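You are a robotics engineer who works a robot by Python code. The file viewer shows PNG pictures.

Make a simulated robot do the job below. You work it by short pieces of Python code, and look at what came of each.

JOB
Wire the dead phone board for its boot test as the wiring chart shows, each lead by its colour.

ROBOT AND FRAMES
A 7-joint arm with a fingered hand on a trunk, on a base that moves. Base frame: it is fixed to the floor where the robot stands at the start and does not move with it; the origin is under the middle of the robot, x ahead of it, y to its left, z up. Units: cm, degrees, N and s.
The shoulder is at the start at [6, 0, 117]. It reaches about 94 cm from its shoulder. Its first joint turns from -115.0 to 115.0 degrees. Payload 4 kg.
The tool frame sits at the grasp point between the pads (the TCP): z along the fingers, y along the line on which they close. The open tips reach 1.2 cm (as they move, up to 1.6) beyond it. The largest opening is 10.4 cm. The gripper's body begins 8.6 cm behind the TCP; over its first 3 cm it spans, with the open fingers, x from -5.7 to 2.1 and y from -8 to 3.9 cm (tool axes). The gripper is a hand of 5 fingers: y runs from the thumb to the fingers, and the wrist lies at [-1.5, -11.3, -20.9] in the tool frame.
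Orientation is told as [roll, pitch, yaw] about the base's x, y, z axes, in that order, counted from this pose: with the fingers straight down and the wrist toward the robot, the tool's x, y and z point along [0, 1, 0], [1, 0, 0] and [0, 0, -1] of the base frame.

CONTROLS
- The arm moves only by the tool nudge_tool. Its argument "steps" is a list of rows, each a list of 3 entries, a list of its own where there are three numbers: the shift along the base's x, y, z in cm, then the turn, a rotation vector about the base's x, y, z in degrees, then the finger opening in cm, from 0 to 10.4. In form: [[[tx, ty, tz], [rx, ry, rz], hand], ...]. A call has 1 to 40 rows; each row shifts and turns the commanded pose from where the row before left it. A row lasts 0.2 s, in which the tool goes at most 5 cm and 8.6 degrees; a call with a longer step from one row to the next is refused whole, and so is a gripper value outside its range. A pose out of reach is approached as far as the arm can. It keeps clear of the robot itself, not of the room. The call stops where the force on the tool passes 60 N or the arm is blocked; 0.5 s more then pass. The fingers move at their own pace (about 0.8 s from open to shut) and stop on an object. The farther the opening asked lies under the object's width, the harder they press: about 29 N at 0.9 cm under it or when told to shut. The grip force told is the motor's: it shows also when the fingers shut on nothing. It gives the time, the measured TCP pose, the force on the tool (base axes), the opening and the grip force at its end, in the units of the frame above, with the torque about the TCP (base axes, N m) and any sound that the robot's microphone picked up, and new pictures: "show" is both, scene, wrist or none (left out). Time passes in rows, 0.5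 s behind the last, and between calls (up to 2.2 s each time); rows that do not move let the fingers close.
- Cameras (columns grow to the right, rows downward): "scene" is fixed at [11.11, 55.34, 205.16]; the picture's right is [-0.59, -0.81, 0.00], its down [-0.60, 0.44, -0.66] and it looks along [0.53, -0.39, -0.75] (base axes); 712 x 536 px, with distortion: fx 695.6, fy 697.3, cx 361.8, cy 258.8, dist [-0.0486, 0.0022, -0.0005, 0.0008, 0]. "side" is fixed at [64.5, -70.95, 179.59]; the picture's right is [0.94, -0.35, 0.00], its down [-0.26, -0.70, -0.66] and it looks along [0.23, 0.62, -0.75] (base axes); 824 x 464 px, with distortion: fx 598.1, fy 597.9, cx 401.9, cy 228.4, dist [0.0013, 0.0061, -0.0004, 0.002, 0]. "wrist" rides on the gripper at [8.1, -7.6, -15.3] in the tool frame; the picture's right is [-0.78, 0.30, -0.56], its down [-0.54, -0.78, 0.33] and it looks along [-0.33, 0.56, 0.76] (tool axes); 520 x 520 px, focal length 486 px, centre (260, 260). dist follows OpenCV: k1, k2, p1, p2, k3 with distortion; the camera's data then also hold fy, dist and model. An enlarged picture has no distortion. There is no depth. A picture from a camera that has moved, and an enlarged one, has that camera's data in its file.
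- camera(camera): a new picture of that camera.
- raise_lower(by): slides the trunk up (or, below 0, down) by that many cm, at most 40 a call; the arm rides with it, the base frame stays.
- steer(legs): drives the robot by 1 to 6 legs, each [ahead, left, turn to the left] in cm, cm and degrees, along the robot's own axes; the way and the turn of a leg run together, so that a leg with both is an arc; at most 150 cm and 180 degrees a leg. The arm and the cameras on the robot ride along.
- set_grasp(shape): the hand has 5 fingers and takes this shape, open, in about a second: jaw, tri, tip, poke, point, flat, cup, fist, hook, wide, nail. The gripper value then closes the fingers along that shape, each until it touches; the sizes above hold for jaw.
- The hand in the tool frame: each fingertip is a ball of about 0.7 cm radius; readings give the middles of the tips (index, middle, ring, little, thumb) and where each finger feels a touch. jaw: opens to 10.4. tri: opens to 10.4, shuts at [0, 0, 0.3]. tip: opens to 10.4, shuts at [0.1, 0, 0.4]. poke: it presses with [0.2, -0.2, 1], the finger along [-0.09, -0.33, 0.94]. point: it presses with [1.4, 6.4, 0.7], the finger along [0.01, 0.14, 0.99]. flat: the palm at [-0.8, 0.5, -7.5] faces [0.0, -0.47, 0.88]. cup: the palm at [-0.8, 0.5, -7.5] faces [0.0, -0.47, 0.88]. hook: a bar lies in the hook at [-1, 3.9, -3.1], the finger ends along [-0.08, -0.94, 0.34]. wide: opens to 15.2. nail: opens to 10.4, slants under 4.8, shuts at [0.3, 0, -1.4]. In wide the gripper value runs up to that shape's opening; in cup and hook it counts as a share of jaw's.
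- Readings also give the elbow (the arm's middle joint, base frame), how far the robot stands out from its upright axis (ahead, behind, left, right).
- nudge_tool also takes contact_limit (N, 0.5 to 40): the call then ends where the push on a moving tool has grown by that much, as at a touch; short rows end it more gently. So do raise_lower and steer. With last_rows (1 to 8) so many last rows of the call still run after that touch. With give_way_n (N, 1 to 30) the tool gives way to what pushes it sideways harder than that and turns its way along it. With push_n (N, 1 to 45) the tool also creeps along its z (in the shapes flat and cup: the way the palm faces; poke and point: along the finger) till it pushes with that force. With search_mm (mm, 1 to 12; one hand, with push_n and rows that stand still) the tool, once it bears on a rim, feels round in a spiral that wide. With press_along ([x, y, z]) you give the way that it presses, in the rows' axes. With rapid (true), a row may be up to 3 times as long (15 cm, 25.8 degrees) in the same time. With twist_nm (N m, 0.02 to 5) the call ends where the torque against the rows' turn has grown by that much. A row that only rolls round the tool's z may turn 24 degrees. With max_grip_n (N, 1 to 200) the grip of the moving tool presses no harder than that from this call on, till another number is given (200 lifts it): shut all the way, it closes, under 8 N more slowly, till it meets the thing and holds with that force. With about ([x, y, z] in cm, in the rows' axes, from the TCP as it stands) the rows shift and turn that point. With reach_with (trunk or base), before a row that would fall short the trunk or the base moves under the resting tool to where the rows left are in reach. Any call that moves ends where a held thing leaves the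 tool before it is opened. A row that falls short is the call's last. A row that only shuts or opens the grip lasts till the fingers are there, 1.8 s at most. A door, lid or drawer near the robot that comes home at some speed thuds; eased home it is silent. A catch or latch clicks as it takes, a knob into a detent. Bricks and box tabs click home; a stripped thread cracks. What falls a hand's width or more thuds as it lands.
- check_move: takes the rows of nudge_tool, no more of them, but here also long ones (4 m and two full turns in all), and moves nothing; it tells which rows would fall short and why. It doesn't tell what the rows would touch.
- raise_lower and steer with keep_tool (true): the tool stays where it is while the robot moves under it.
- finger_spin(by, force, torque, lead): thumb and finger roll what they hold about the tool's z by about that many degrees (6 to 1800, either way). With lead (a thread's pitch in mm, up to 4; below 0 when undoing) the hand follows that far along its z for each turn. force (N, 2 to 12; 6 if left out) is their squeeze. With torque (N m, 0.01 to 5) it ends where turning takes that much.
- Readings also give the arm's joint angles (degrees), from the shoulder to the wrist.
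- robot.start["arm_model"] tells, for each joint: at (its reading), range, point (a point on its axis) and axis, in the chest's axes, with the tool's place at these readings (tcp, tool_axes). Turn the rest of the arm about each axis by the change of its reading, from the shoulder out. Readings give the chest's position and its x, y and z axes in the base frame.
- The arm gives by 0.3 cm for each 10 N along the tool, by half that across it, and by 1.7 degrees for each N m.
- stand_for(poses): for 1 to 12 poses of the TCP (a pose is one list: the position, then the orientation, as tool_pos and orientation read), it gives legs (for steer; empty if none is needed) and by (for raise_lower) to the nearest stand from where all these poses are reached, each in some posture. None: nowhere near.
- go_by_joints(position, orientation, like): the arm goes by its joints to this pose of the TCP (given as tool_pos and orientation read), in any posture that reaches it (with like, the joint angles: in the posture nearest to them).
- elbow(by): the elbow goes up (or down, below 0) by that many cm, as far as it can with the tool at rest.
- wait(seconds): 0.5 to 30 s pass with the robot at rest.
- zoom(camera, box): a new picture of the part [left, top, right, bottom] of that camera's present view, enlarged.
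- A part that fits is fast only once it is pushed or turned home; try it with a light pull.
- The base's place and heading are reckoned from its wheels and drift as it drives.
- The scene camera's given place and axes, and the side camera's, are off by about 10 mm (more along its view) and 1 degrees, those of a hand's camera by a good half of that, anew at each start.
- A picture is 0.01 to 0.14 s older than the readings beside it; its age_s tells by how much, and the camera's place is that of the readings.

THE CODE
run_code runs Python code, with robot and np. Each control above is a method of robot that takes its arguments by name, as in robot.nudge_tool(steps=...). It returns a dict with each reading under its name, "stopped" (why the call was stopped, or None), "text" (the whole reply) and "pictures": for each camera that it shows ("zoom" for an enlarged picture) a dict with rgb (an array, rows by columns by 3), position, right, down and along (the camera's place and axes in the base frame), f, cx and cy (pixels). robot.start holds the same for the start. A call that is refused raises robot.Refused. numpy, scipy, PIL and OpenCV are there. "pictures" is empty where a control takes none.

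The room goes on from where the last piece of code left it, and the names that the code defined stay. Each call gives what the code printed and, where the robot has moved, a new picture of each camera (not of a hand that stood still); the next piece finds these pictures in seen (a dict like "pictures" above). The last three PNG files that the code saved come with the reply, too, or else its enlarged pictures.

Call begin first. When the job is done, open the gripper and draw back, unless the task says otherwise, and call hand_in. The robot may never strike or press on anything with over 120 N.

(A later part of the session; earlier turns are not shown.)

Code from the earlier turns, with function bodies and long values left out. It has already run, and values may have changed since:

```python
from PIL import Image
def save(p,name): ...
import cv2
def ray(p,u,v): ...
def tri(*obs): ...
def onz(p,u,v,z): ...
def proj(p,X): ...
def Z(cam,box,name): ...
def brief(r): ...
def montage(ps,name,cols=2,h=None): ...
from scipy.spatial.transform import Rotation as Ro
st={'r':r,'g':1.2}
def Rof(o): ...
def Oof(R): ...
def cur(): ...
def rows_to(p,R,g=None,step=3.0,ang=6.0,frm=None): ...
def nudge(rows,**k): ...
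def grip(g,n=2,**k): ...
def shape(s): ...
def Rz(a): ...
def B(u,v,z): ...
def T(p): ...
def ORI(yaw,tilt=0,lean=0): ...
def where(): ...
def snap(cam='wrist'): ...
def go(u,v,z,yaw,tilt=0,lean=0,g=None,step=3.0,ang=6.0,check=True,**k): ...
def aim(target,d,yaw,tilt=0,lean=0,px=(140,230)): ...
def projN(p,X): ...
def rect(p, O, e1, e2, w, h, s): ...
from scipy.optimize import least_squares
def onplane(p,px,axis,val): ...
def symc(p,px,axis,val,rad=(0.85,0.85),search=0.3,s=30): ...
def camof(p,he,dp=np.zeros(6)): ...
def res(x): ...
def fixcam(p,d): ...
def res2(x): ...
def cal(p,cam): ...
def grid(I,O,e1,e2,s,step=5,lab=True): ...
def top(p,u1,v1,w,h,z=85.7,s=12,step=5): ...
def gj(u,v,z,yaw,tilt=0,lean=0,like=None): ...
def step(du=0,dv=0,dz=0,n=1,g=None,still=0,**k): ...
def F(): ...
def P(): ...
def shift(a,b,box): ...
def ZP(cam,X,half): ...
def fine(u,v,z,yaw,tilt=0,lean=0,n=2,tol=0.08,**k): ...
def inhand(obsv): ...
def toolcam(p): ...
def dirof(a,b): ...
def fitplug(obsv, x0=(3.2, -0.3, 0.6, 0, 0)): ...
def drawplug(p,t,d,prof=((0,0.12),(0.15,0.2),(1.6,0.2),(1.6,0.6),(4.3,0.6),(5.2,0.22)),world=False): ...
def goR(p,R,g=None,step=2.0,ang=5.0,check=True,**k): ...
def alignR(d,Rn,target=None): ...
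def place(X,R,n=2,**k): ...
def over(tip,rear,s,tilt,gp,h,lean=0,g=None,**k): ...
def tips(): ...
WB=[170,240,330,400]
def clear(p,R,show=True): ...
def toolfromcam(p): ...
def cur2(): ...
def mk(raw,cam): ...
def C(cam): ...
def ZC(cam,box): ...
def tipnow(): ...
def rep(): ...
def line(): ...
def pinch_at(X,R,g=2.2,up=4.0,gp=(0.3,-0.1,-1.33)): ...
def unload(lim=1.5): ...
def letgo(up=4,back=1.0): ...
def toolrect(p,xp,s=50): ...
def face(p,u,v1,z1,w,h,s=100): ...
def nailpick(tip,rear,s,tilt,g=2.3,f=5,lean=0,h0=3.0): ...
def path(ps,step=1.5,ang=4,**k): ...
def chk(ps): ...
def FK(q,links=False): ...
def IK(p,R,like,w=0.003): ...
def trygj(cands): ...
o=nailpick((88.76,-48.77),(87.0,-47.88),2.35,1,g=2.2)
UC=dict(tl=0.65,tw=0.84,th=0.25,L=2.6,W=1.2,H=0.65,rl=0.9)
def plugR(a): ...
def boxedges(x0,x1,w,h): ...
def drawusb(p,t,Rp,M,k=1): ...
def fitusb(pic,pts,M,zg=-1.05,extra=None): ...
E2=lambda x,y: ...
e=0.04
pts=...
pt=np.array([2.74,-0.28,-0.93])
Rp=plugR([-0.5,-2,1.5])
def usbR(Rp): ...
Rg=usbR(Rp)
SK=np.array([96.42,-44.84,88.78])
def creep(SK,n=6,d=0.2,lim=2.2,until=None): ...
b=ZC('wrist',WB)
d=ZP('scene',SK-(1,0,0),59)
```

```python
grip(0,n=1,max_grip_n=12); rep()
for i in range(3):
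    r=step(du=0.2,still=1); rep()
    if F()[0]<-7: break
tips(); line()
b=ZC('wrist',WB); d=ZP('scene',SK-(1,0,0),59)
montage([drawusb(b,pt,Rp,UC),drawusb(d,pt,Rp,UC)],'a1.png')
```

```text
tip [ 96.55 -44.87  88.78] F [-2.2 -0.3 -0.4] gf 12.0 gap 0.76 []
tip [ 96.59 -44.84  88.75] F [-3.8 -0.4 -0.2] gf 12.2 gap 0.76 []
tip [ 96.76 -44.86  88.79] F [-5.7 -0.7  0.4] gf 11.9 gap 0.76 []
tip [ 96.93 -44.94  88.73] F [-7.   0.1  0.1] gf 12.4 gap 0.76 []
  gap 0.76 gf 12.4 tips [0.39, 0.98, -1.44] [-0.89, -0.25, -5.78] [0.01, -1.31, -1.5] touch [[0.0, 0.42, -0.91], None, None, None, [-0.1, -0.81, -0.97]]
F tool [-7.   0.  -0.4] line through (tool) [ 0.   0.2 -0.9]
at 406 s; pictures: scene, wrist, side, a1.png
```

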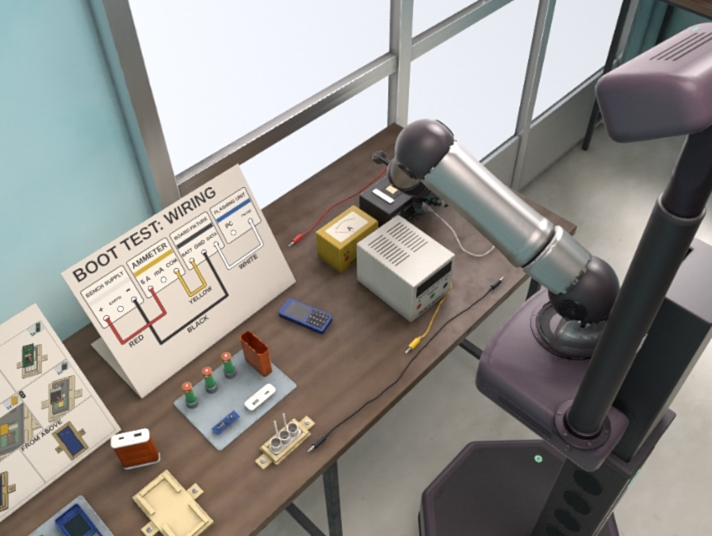

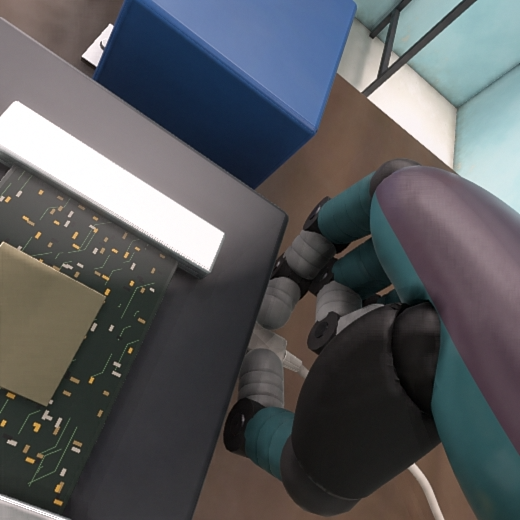

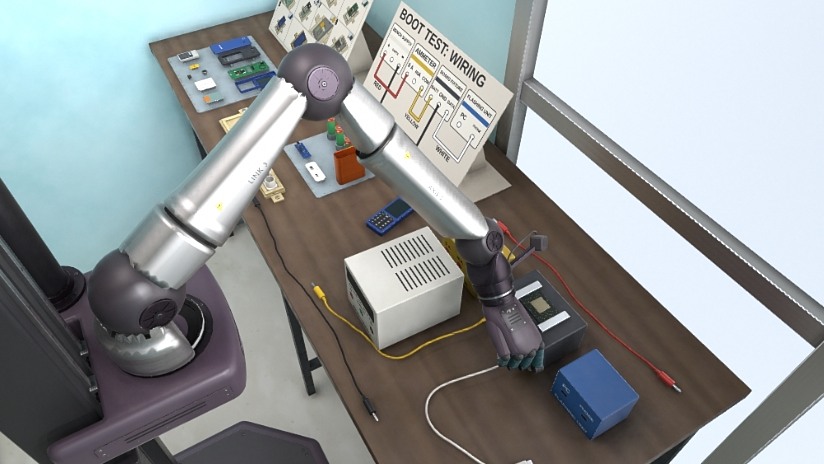

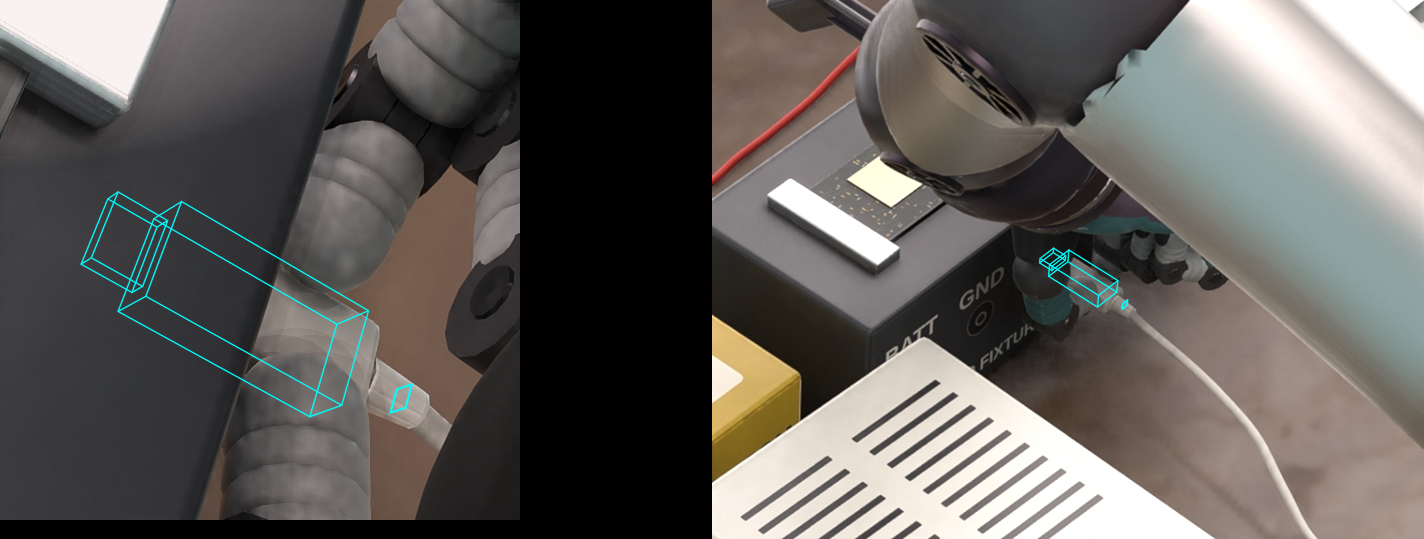

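```python
step(du=-0.8,n=2,max_grip_n=5); step(du=-2.0,n=2); rep(); tips()
b=ZC('wrist',WB); d=ZP('scene',tipnow()[0],59)
def bigshow(b,name='a1.png'): Image.fromarray(cv2.resize(np.asarray(b['rgb']).astype(np.uint8)[130:470,30:470],None,fx=2,fy=2,interpolation=cv2.INTER_CUBIC)).save(name)
bigshow(b)
Image.fromarray(drawusb(d,pt,Rp,UC,3)[500:1180,700:1580]).save('a2.png')
```

```text
tip [ 94.5  -44.85  88.75] F [-0.7  0.2 -0.7] gf 4.6 gap 0.72 []
  gap 0.72 gf 4.6 tips [0.43, 0.9, -1.43] [-0.77, -0.34, -5.79] [0.36, -1.34, -1.34] touch [[0.01, 0.28, -0.88], None, None, None, [-0.02, -0.9, -0.67]]
at 408 s; pictures: scene, wrist, side, a1.png, a2.png
```

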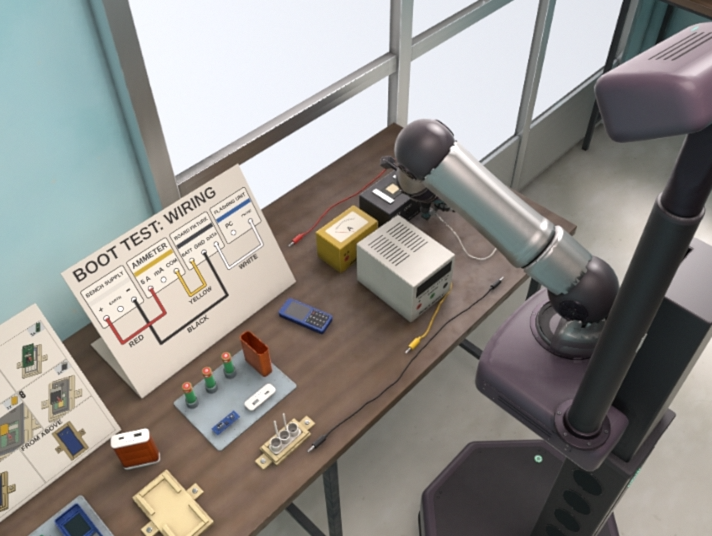

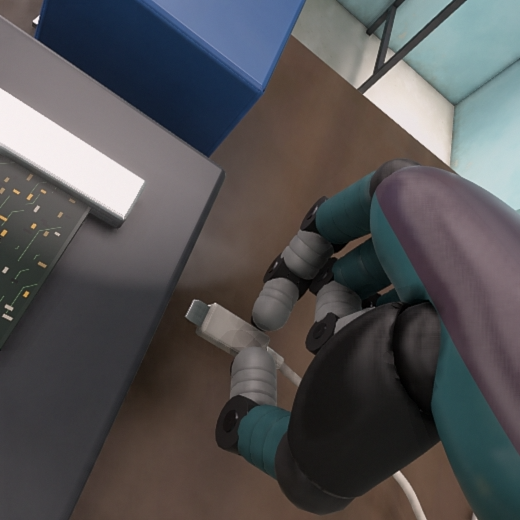

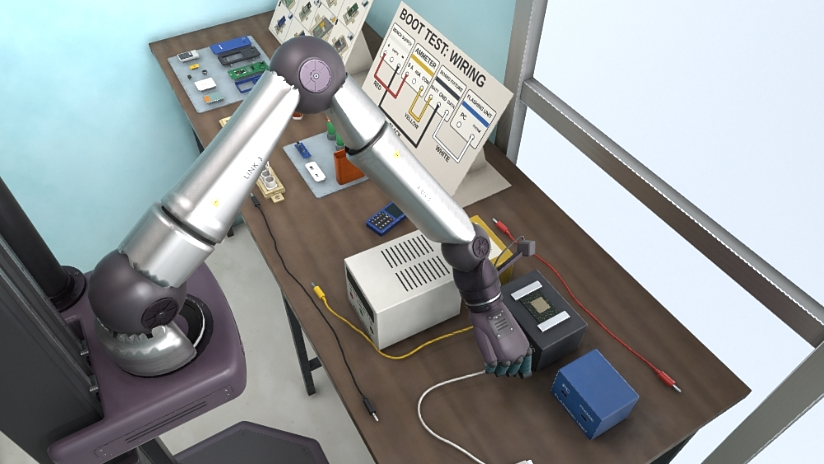

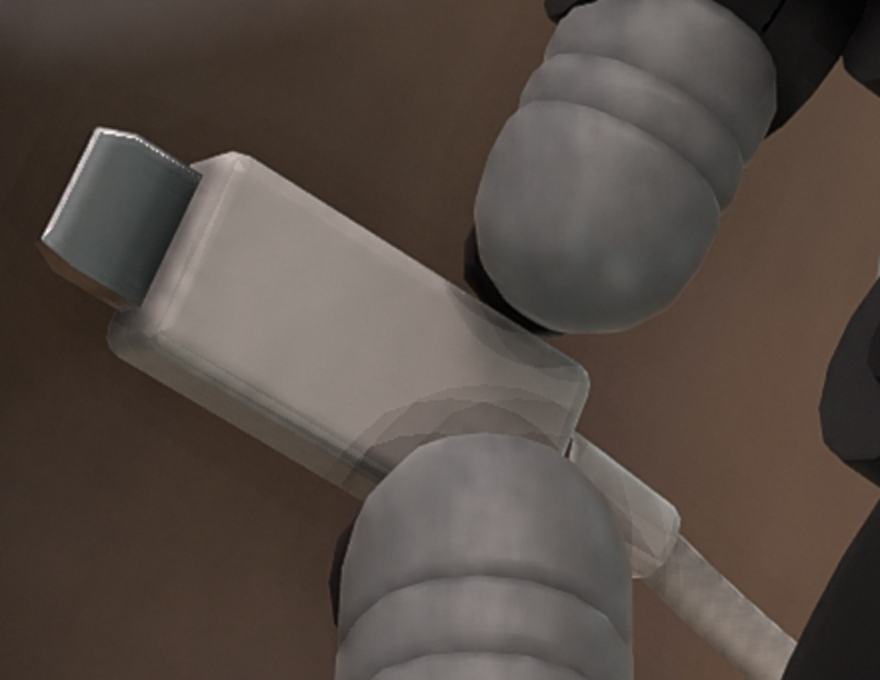

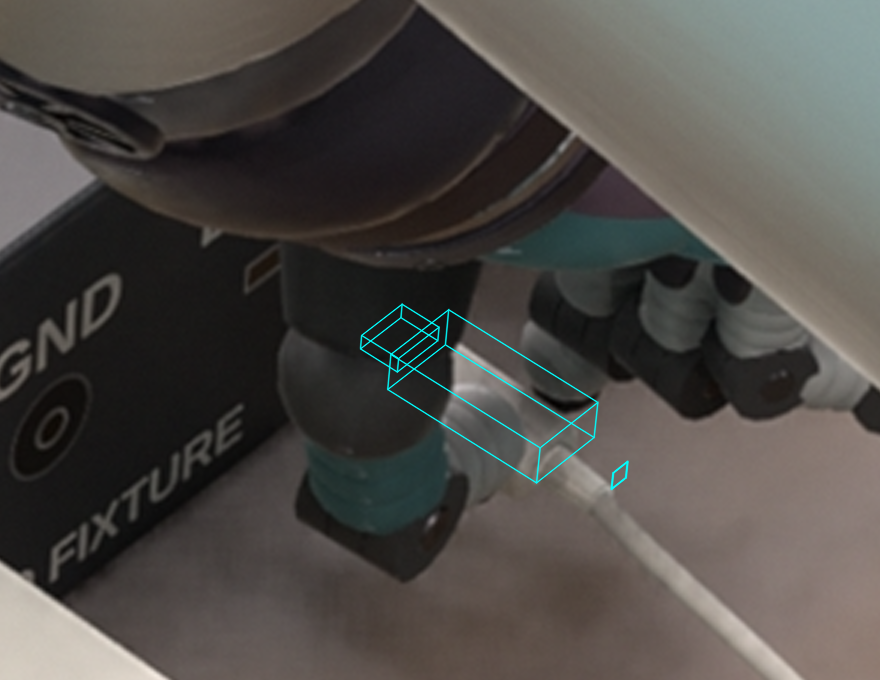

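```python
def usbpts(M,px):
    e=0.04;tl,tw,th,L,W,H,rl=[M[k] for k in('tl','tw','th','L','W','H','rl')]
    X=[(0,tw/2-0.08,-th/2+0.055),(0,-tw/2+0.08,-th/2+0.055),(-tl,tw/2,-th/2),(-tl,-tw/2,-th/2),(-tl-e,W/2-e,-H/2+e),(-tl-e,-W/2+e,-H/2+e),(-tl-L+e,W/2-e,-H/2+e),(-tl-e,-W/2+e,H/2-e),(-tl-L-rl,0,0)]
    return [(x,E2(*q)) for x,q in zip(X,px) if q is not None]
pts=usbpts(UC,[(100,129),(42,238),(200,177),(141,304),(243,156),(158,336),(587,373),(110,350),(660,545)])
t1,R1=fitusb(b,pts,UC,zg=-0.68,extra=(d,[((-4.15,0,0),((700+600)/3,(500+503)/3))]))
montage([drawusb(b,t1,R1,UC,2)[260:940,60:940],drawusb(d,t1,R1,UC,3)[500:1180,700:1580]],'a1.png',cols=2)
```

```text
t [ 3.02 -0.3  -0.6 ] yaw,pitch,roll [ 0.8 -0.8 -3.4] res 1.8 sd [0.03 0.05 0.1  0.5  1.07 2.  ]
at 408 s; pictures: a1.png
```

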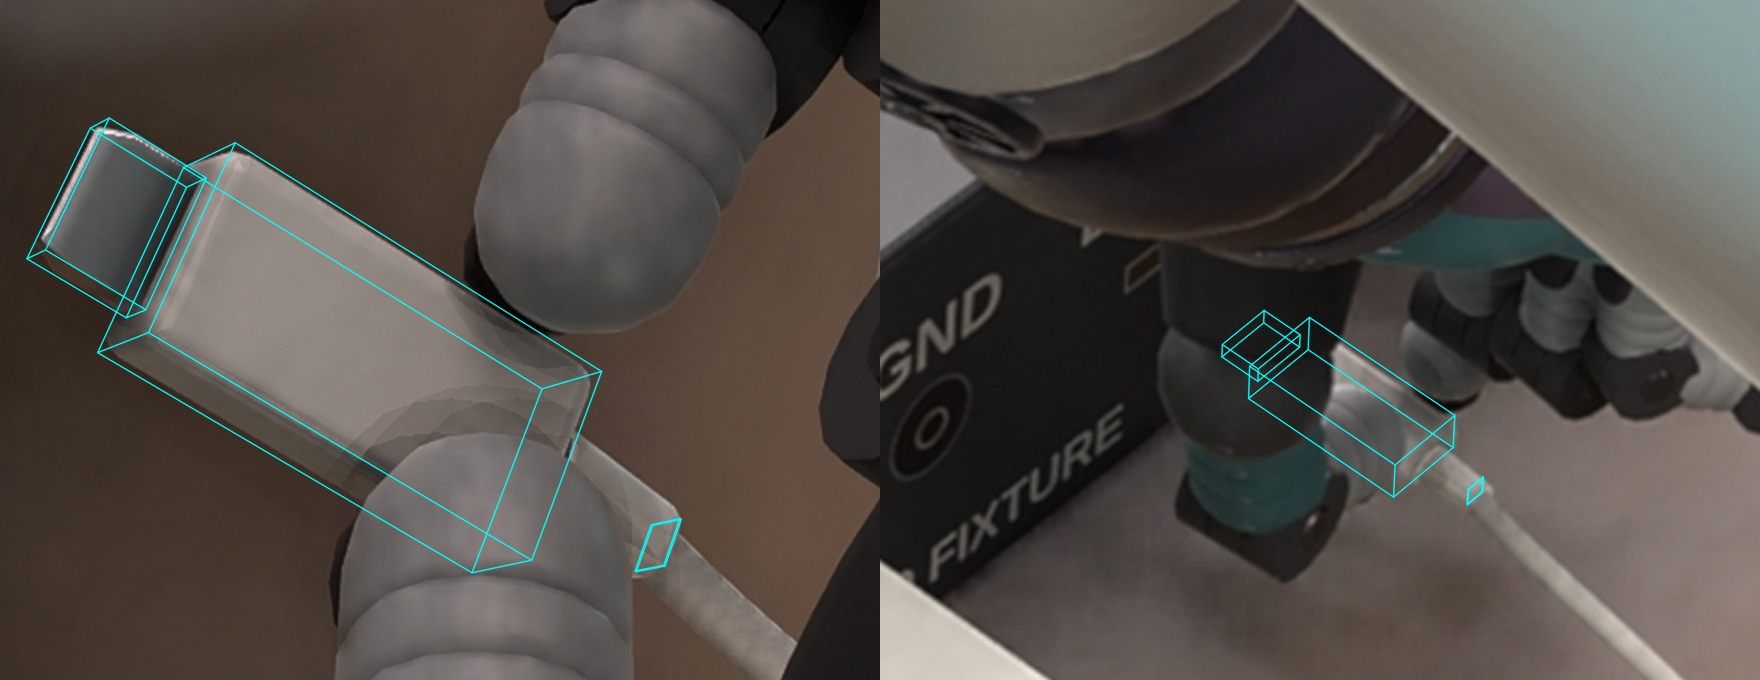

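```python
pt=t1+np.array([0,-0.01,-0.03]); Rp=plugR([0.5,-0.5,-2]); pd=Rp[:,0]; Rg=usbR(Rp)
place(SK+(-0.45,0,0),Rg,contact_limit=3)
creep(SK,5,0.2,lim=1.8)
b0=ZC('wrist',WB)
r=step(du=0.25,still=1,max_grip_n=20); rep()
ims=[drawusb(b0,pt,Rp,UC)]
for i in range(5):
    r=step(du=0.25,still=1); rep()
    if i in(1,3): ims.append(drawusb(ZC('wrist',WB),pt,Rp,UC))
    if r['stopped'] or F()[0]<-12.5: break
tips(); line()
b=ZC('wrist',WB); d=ZP('scene',SK-(1,0,0),59)
montage(ims+[drawusb(b,pt,Rp,UC)],'a1.png',cols=2); Image.fromarray(drawusb(d,pt,Rp,UC,3)[500:1180,700:1580]).save('a2.png')
```

```text
tip [ 95.94 -44.84  88.83] [ 1.    -0.003  0.002] F [ 0.4  0.2 -0.8] gf 5.1
tip [ 96.12 -44.9   88.98] F [-0.4  1.1  0.3] gf 4.5 gap 0.61 []
tip [ 96.26 -44.74  88.88] F [ 0.4  0.  -0.3] gf 4.7 gap 0.61 []
tip [ 96.48 -44.87  88.84] F [-0.3 -0.2 -0.2] gf 5.0 gap 0.61 []
tip [ 96.56 -44.78  88.9 ] F [-1.3  0.   0.3] gf 5.5 gap 0.6 []
tip [ 96.99 -44.83  88.9 ] F [-0.6  0.   0.2] gf 5.1 gap 0.6 []
tip [ 97.01 -44.9   88.87] F [-1.8 -0.7  0.6] gf 19.9 gap 0.5 []
tip [ 97.02 -44.86  88.78] F [-5.7 -0.2  0.4] gf 20.2 gap 0.49 []
tip [ 97.12 -44.95  88.84] F [-7.5 -0.   0.6] gf 20.2 gap 0.49 []
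tip [ 97.69 -44.84  88.83] F [-4.9  0.3  1. ] gf 20.1 gap 0.45 []
tip [ 97.94 -44.93  88.82] F [-0.5  0.2  1.7] gf 19.9 gap 0.0 ['stopped in row 1: the held thing left the tool; the commanded pose is now the measured one']
  gap 0.0 gf 19.9 tips [0.4, 0.36, -1.39] [-0.83, -0.39, -4.88] [0.21, -0.63, -1.55] touch None
F tool [-0.5 -0.2 -1.7] line through (tool) [ 2.   1.6 -0.8]
at 417 s; pictures: scene, wrist, side, a1.png, a2.png
```

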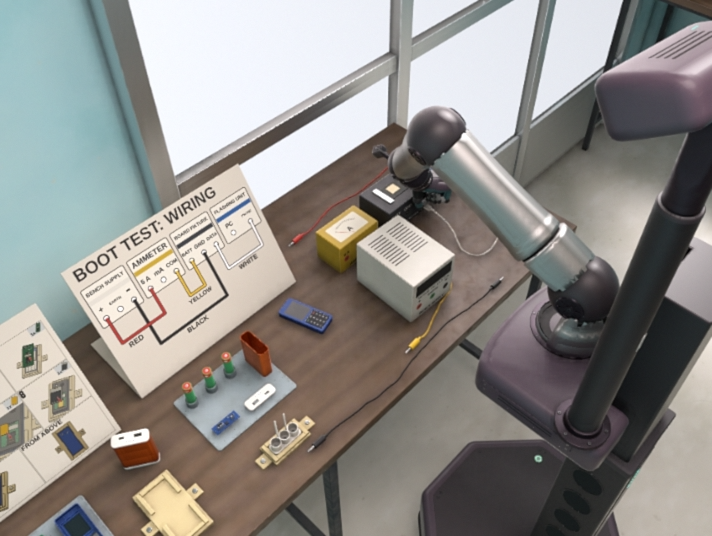

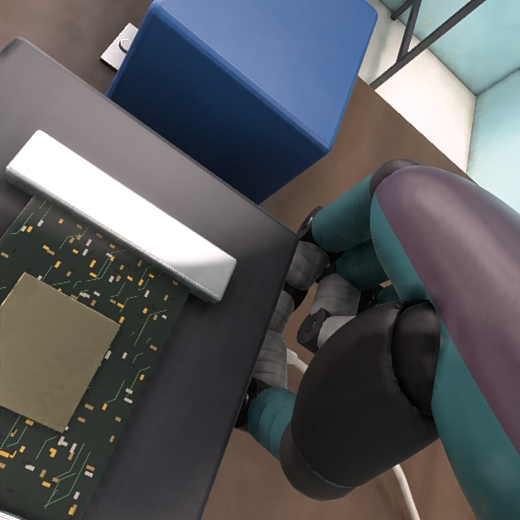

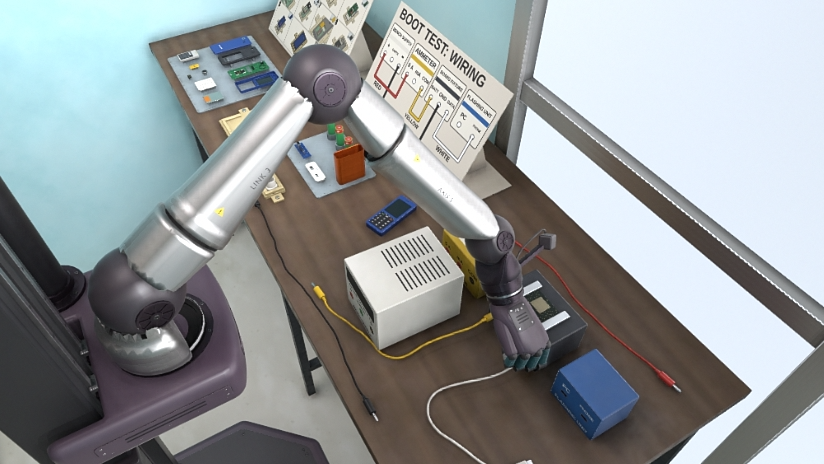

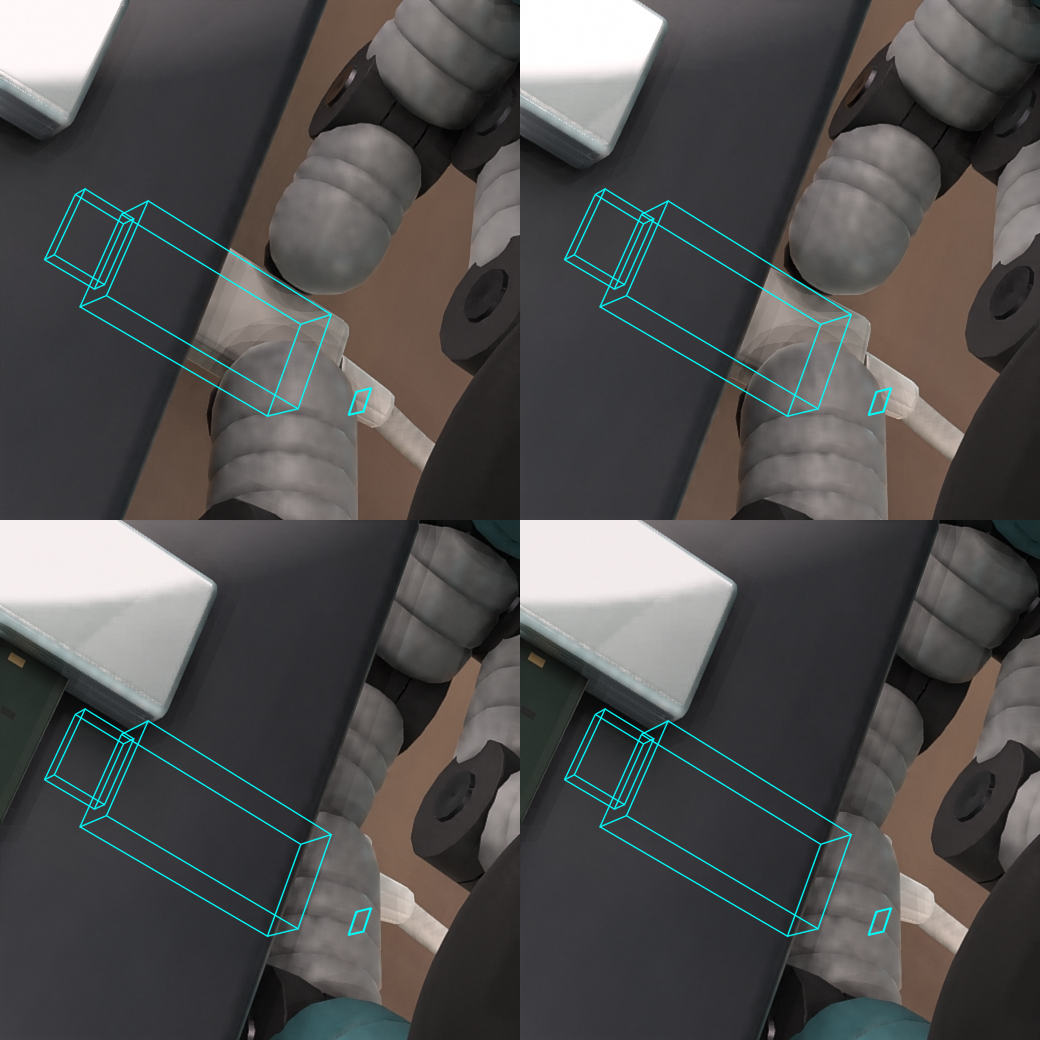

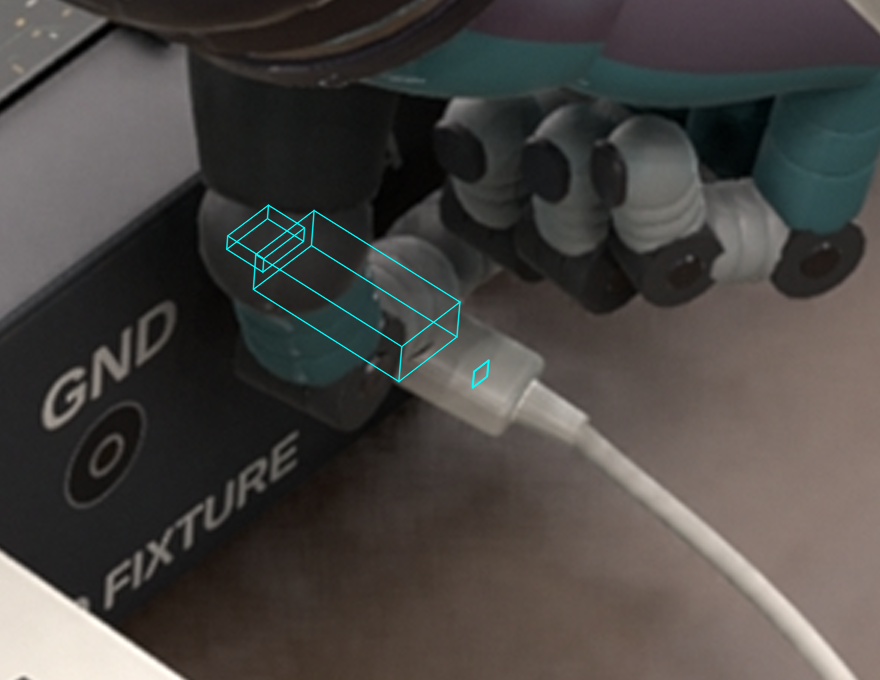

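```python
step(dz=0.8,du=-0.2); grip(2.3); step(dz=5,du=-2,n=3); go(86,-40,99,-60,25,0); where()
a=ZP('wrist',SK-(1.5,0,0),60); 
go(84,-54,99,-50,20,0); a2=ZP('wrist',SK-(1.5,0,0),60); d=ZP('scene',SK-(1.5,0,0),59)
montage([top(q,98,-42,5.5,7.5,z=88.78,s=90,step=1) for q in (a,a2,d)],'a1.png',cols=3); montage([a,a2],'a2.png')
```

```text
uvz [ 86.11 -40.28  99.07] yaw -59.8 tilt 25.1 yz 0.000 F [-0.9  0.7  0.7] gap 2.24 gf 0.1 stop None J [-16.9, 32.2, -45.5, 130.4, -32.5, -21.9, 88.9]
at 425 s; pictures: scene, wrist, side, a1.png, a2.png
```

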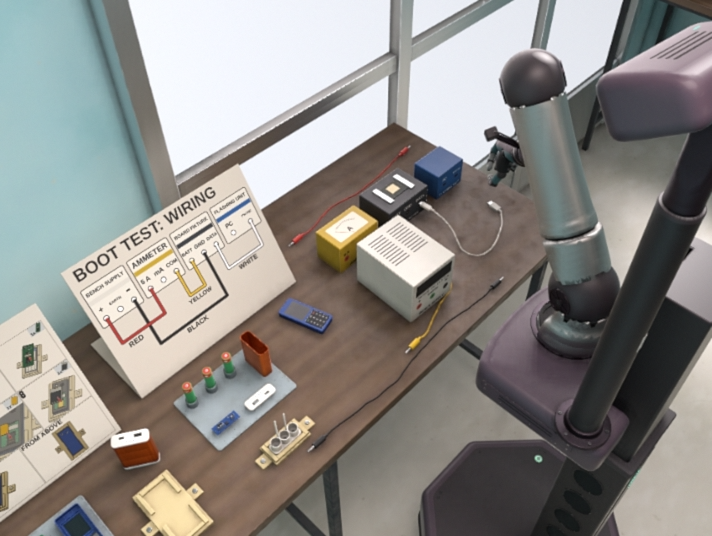

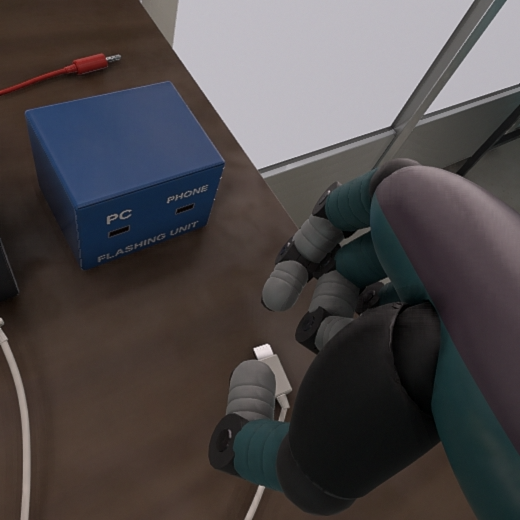

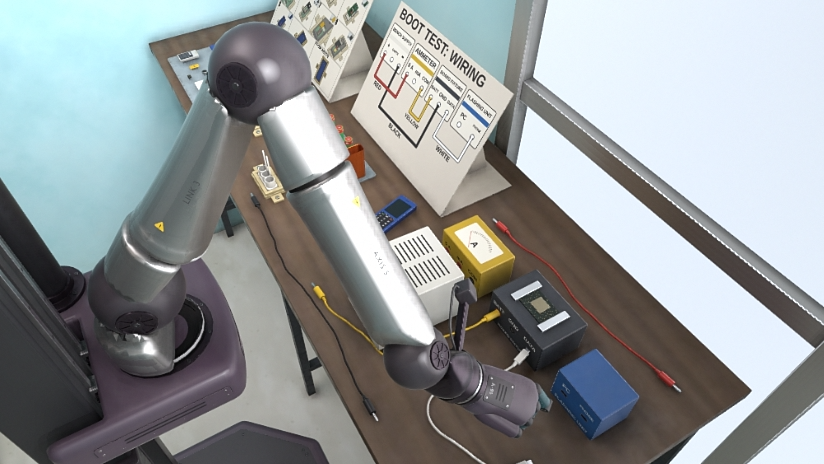

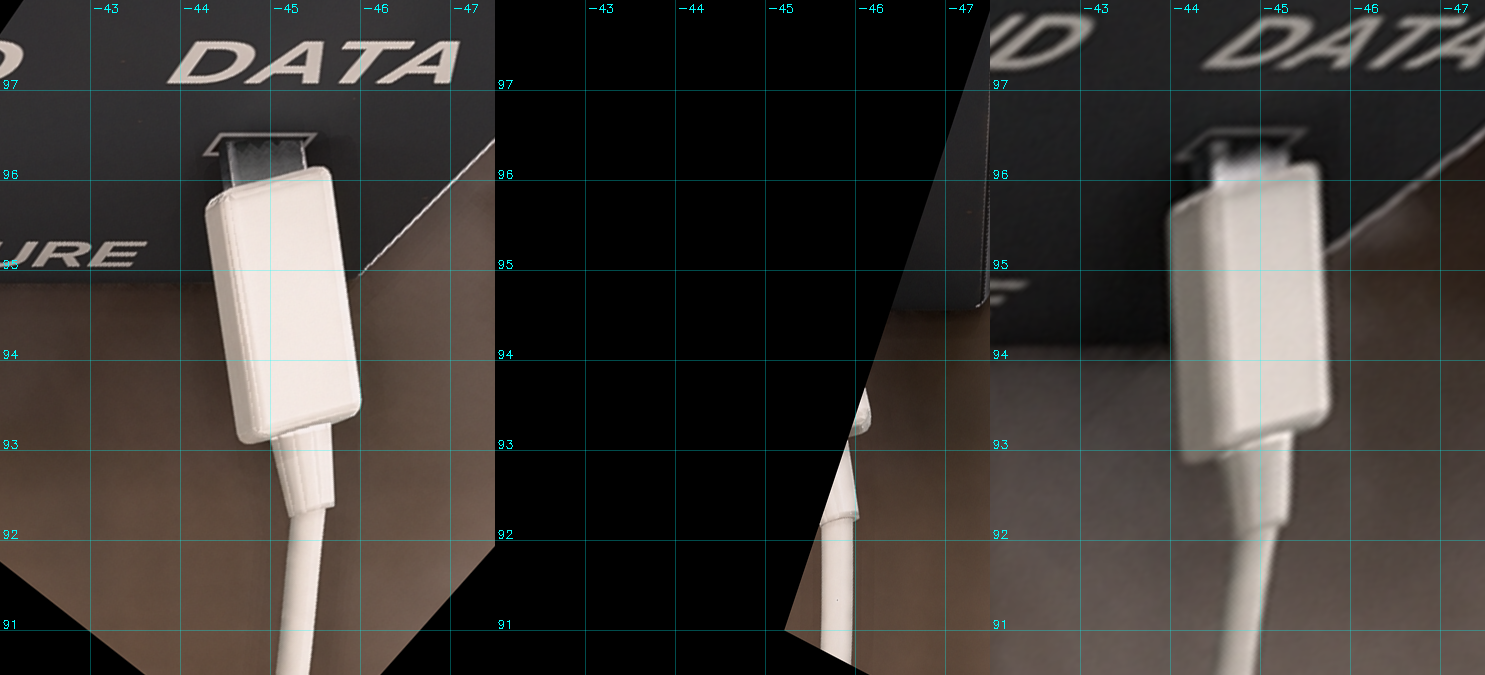

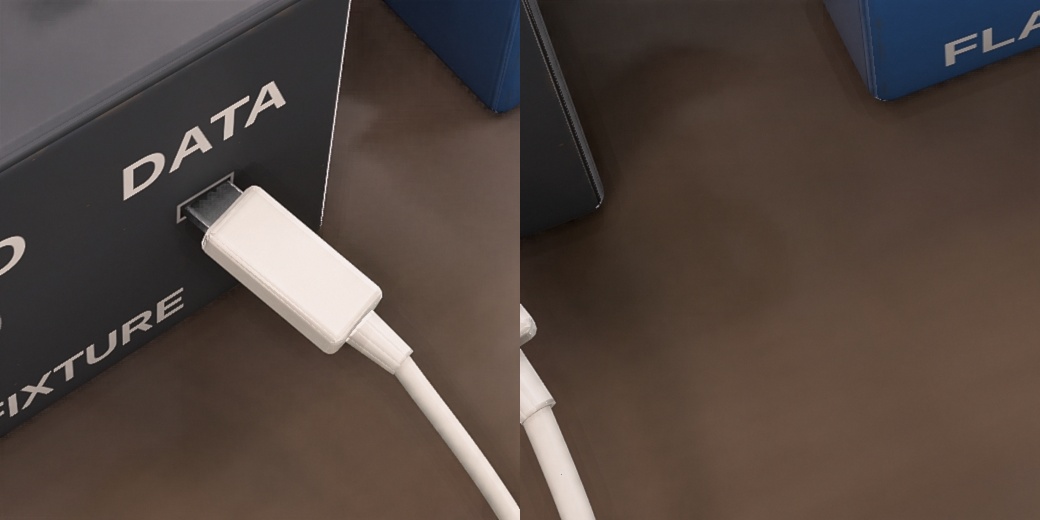

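```python
go(88,-47,96,-78,5,0); 
Rg=ORI(-78,8,0)
pinch_at((94.35,-45.35,88.42),Rg,g=2.3,gp=(0.3,-0.1,-1.42)); where()
b0=ZC('wrist',WB)
grip(0,n=3,max_grip_n=5); tips(); print(F())
b1=ZC('wrist',WB)
p,R=cur2(); pt=R.T@(B(96.6,-44.85,88.78)-p); print('pt',pt)
Rg=ORI(-90,0,0)
r=goR(B(96.6,-44.85,88.78)-Rg@pt,Rg,step=0.3,ang=3); rep(); tips()
b2=ZC('wrist',WB)
montage([b0,b1,b2]+[top(q,96,-42.5,5.7,5.7,z=88.78,s=90,step=1) for q in (b0,b1,b2)],'a1.png',cols=3)
```

```text
uvz [ 94.28 -45.53  86.86] yaw -77.8 tilt 7.8 yz 0.000 F [-0.4  1.1  0.5] gap 2.24 gf 0.0 stop None J [-6.5, 57.1, -28.0, 99.0, -49.7, 12.4, 122.5]
  gap 0.78 gf 4.6 tips [0.34, 1.04, -1.29] [-0.91, -0.39, -5.48] [0.27, -1.25, -1.46] touch [[0.34, 0.47, -1.32], None, None, None, [0.3, -0.69, -1.62]]
[-1.2 -0.4  1.1]
pt [ 2.70424082 -0.09780163 -1.57112121]
tip [ 96.61 -44.83  88.84] F [-1.7  0.7 -0.5] gf 5.1 gap 0.76 []
  gap 0.76 gf 5.1 tips [0.34, 1.04, -1.29] [-0.85, -0.25, -5.66] [0.33, -1.34, -1.67] touch [[0.29, 0.52, -1.27], None, None, None, [0.25, -0.63, -1.57]]
at 434 s; pictures: scene, wrist, side, a1.png
```

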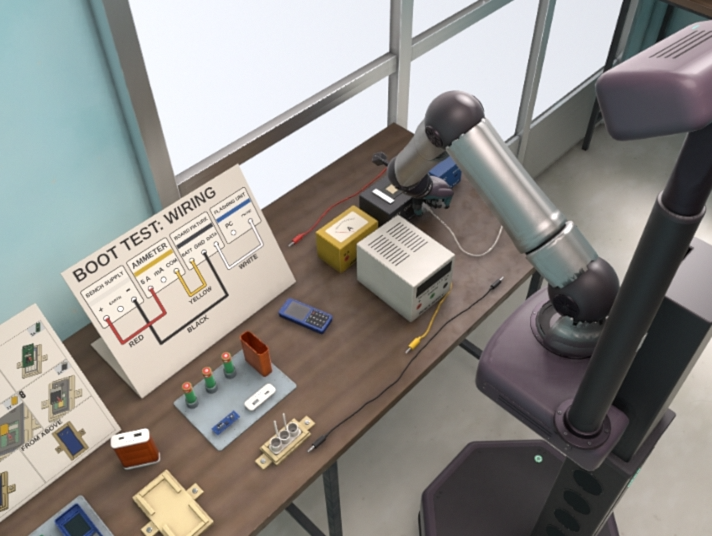

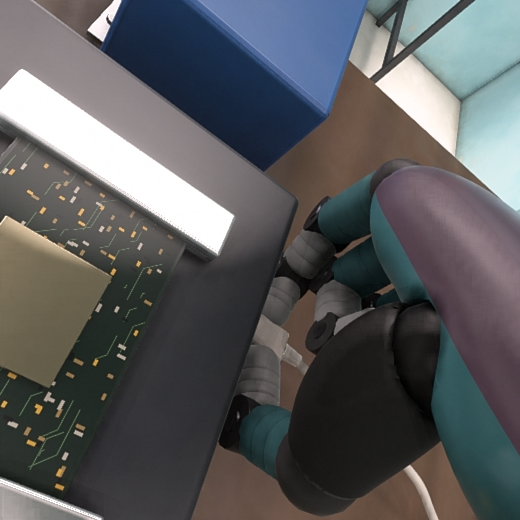

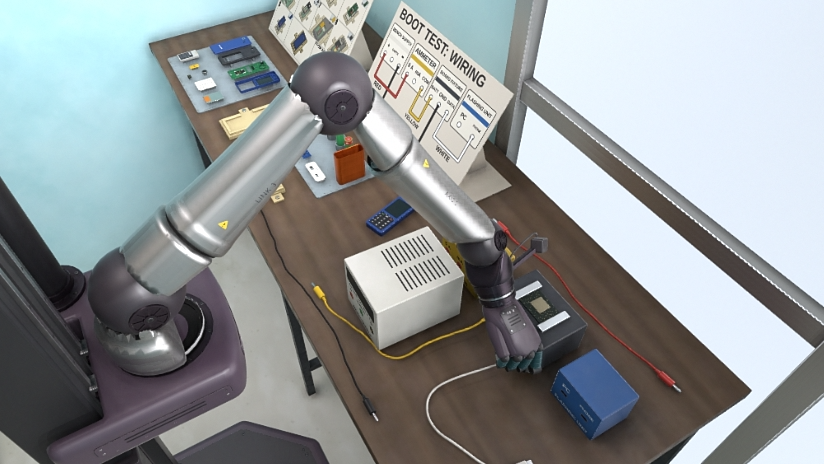

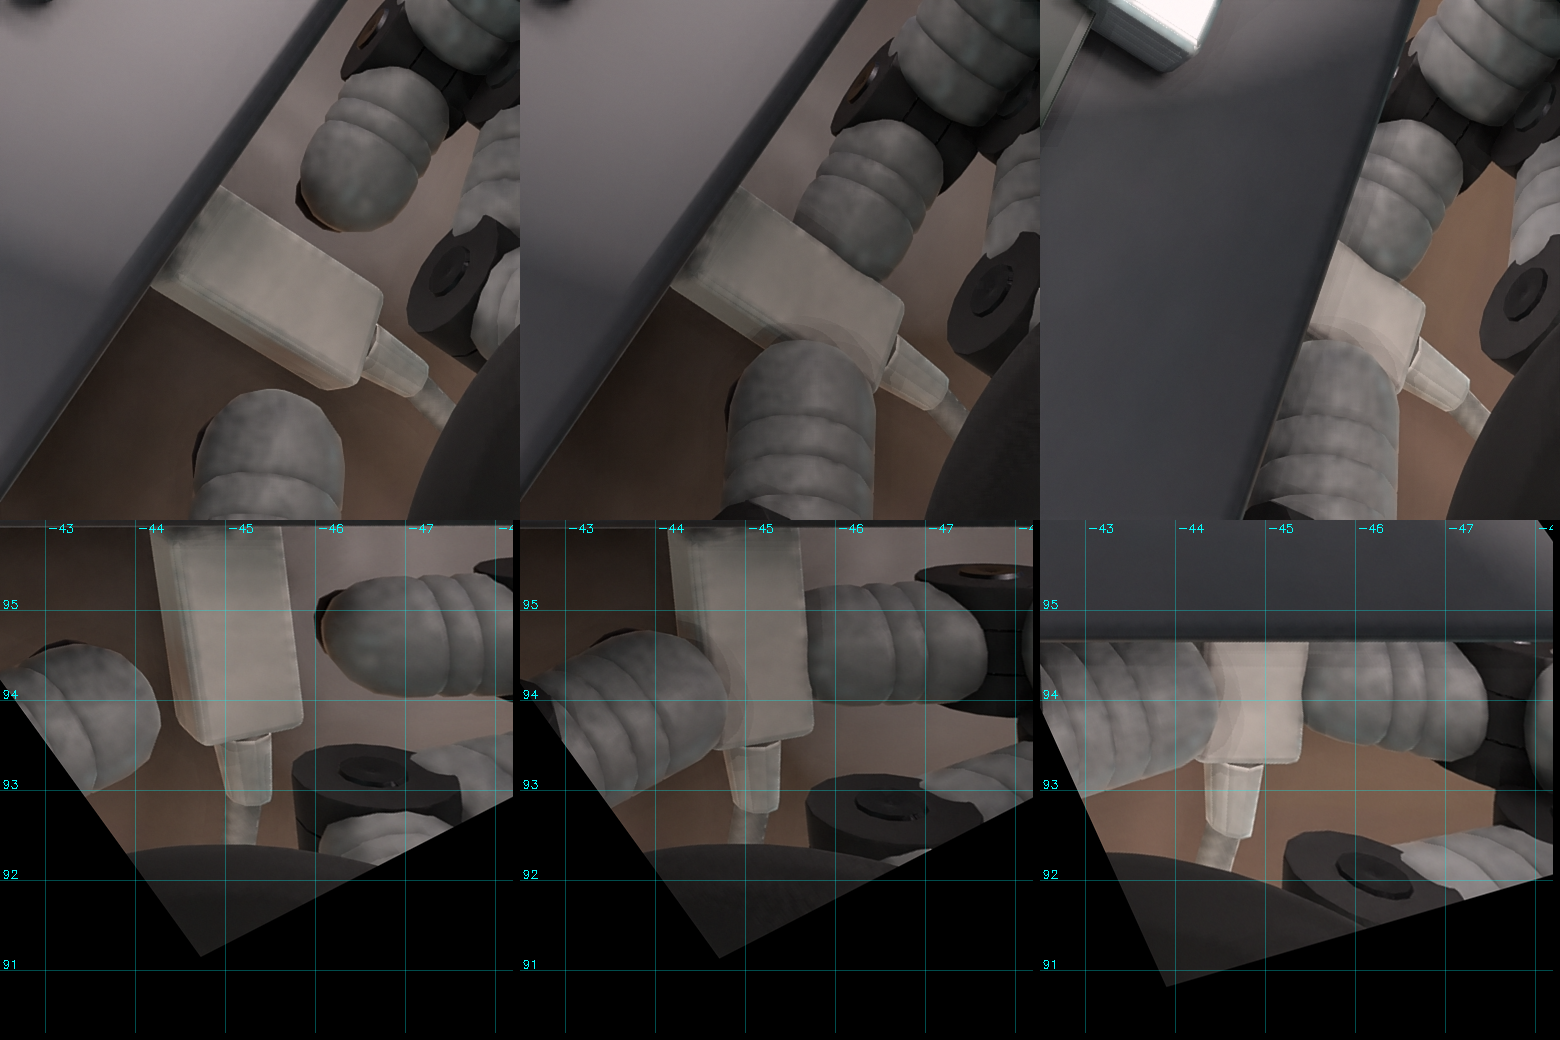

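```python
def pushhome(n=8,d=0.2,lim=16,f=22,dv=0,dz=0):
    step(dv=dv,dz=dz,du=0.05,max_grip_n=f)
    for i in range(n):
        r=step(du=d,still=1); rep()
        if r['stopped'] or F()[0]<-lim: break
    tips(); line()
pushhome(n=7,dv=-0.1)
b=ZC('wrist',WB); d=ZP('scene',SK-(1,0,0),59)
montage([top(b,96,-42.5,5.7,5.7,z=88.78,s=90,step=1),top(d,97.5,-42.5,5.7,6.7,z=88.78,s=90,step=1)],'a1.png')
```

```text
tip [ 96.75 -44.92  88.81] F [-5.3 -0.2 -0.2] gf 22.2 gap 0.6 []
tip [ 96.78 -44.94  88.71] F [-7.2  0.5  1. ] gf 21.8 gap 0.59 []
tip [ 96.85 -44.98  88.74] F [-11.8   1.3   0.7] gf 22.3 gap 0.55 []
tip [ 96.89 -44.98  88.77] F [-11.8   0.3   0. ] gf 21.7 gap 0.54 []
tip [ 97.13 -44.94  88.73] F [-15.2   0.9  -0.4] gf 22.0 gap 0.55 []
tip [ 97.52 -45.02  88.68] F [-9.9  0.7  0.6] gf 22.4 gap 0.53 []
tip [ 97.73 -45.05  88.73] F [-10.4   0.4   0.2] gf 21.7 gap 0.46 ['heard: snap']
  gap 0.46 gf 21.7 tips [0.39, 0.76, -1.4] [-0.95, -0.23, -5.78] [0.13, -1.07, -1.61] touch [[0.28, 0.54, -1.39], None, None, None, [0.22, -0.79, -1.55]]
F tool [-10.4  -0.4  -0.2] line through (tool) [ 0.1 -0.5 -1.6]
at 439 s; pictures: scene, wrist, side, a1.png
```

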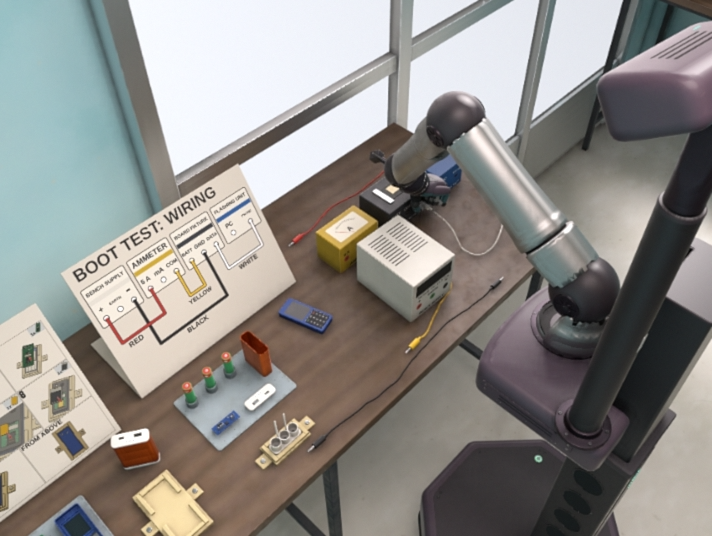

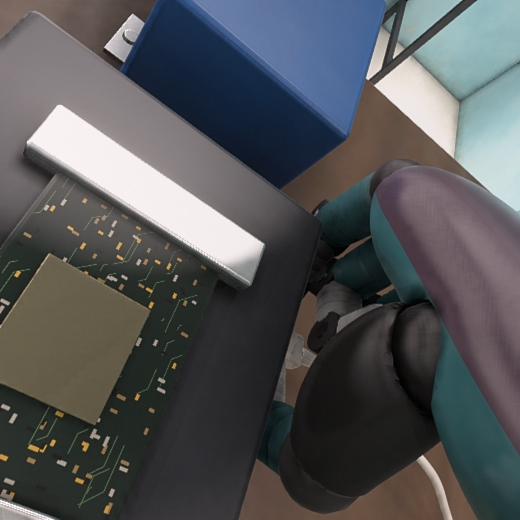

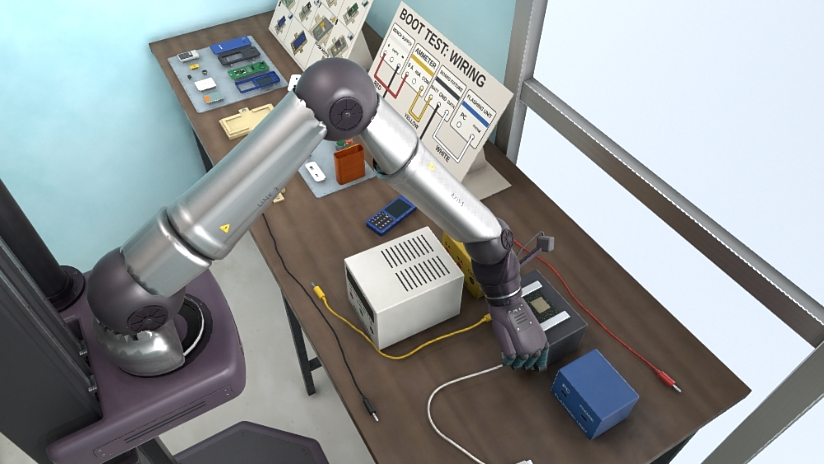

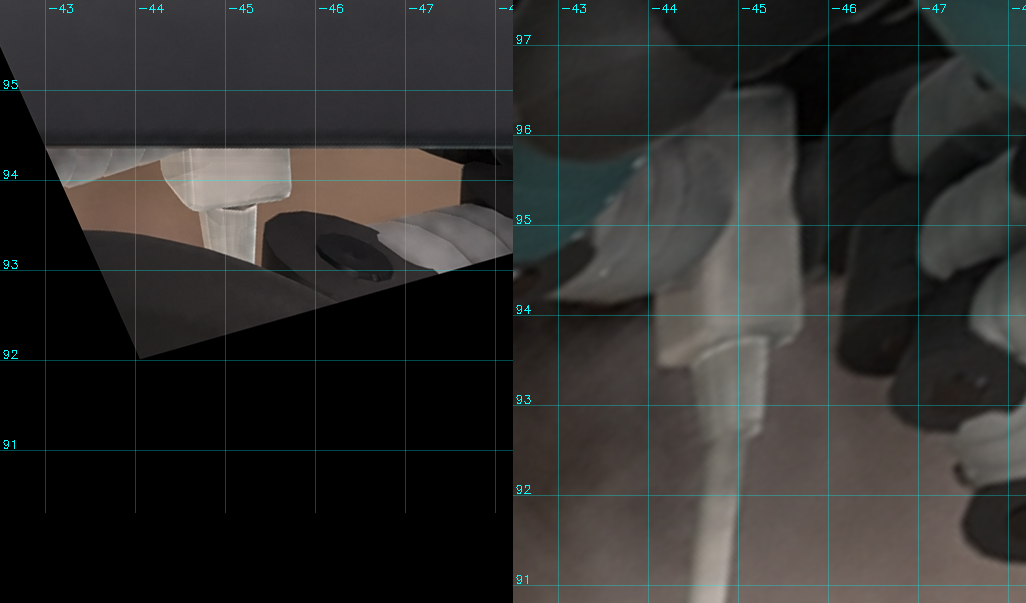

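```python
def heard(): return [l for l in st['r']['text'].split('\n') if l.startswith('heard')]
def tug():
    for i in range(8):
        f=F()[0]
        if f>2.5: break
        step(du=min(-0.08,f*0.035),still=2); 
        if heard(): print(heard())
    print('pull',F(),T(cur2()[0])); step(du=0.08)
tug(); letgo(); go(82,-57,95,-100,2); where()
d=ZP('scene',SK-(1,0,0),59); a=ZP('wrist',(85,-59.5,85.7),80)
montage([top(d,97.5,-42,6,6.7,z=88.78,s=90,step=1),top(a,89,-56,7,7,z=85.83,s=90,step=1)],'a1.png')
```

```text
pull [ 2.8  1.2 -2. ] [ 94.68 -45.02  87.34]
uvz [ 81.78 -57.08  95.14] yaw -100.0 tilt 2.1 yz 0.005 F [-1.  -0.7 -1.2] gap 2.17 gf 0.0 stop None J [11.7, 41.7, -23.7, 104.8, -42.9, 28.6, 109.7]
at 447 s; pictures: scene, wrist, side, a1.png
```

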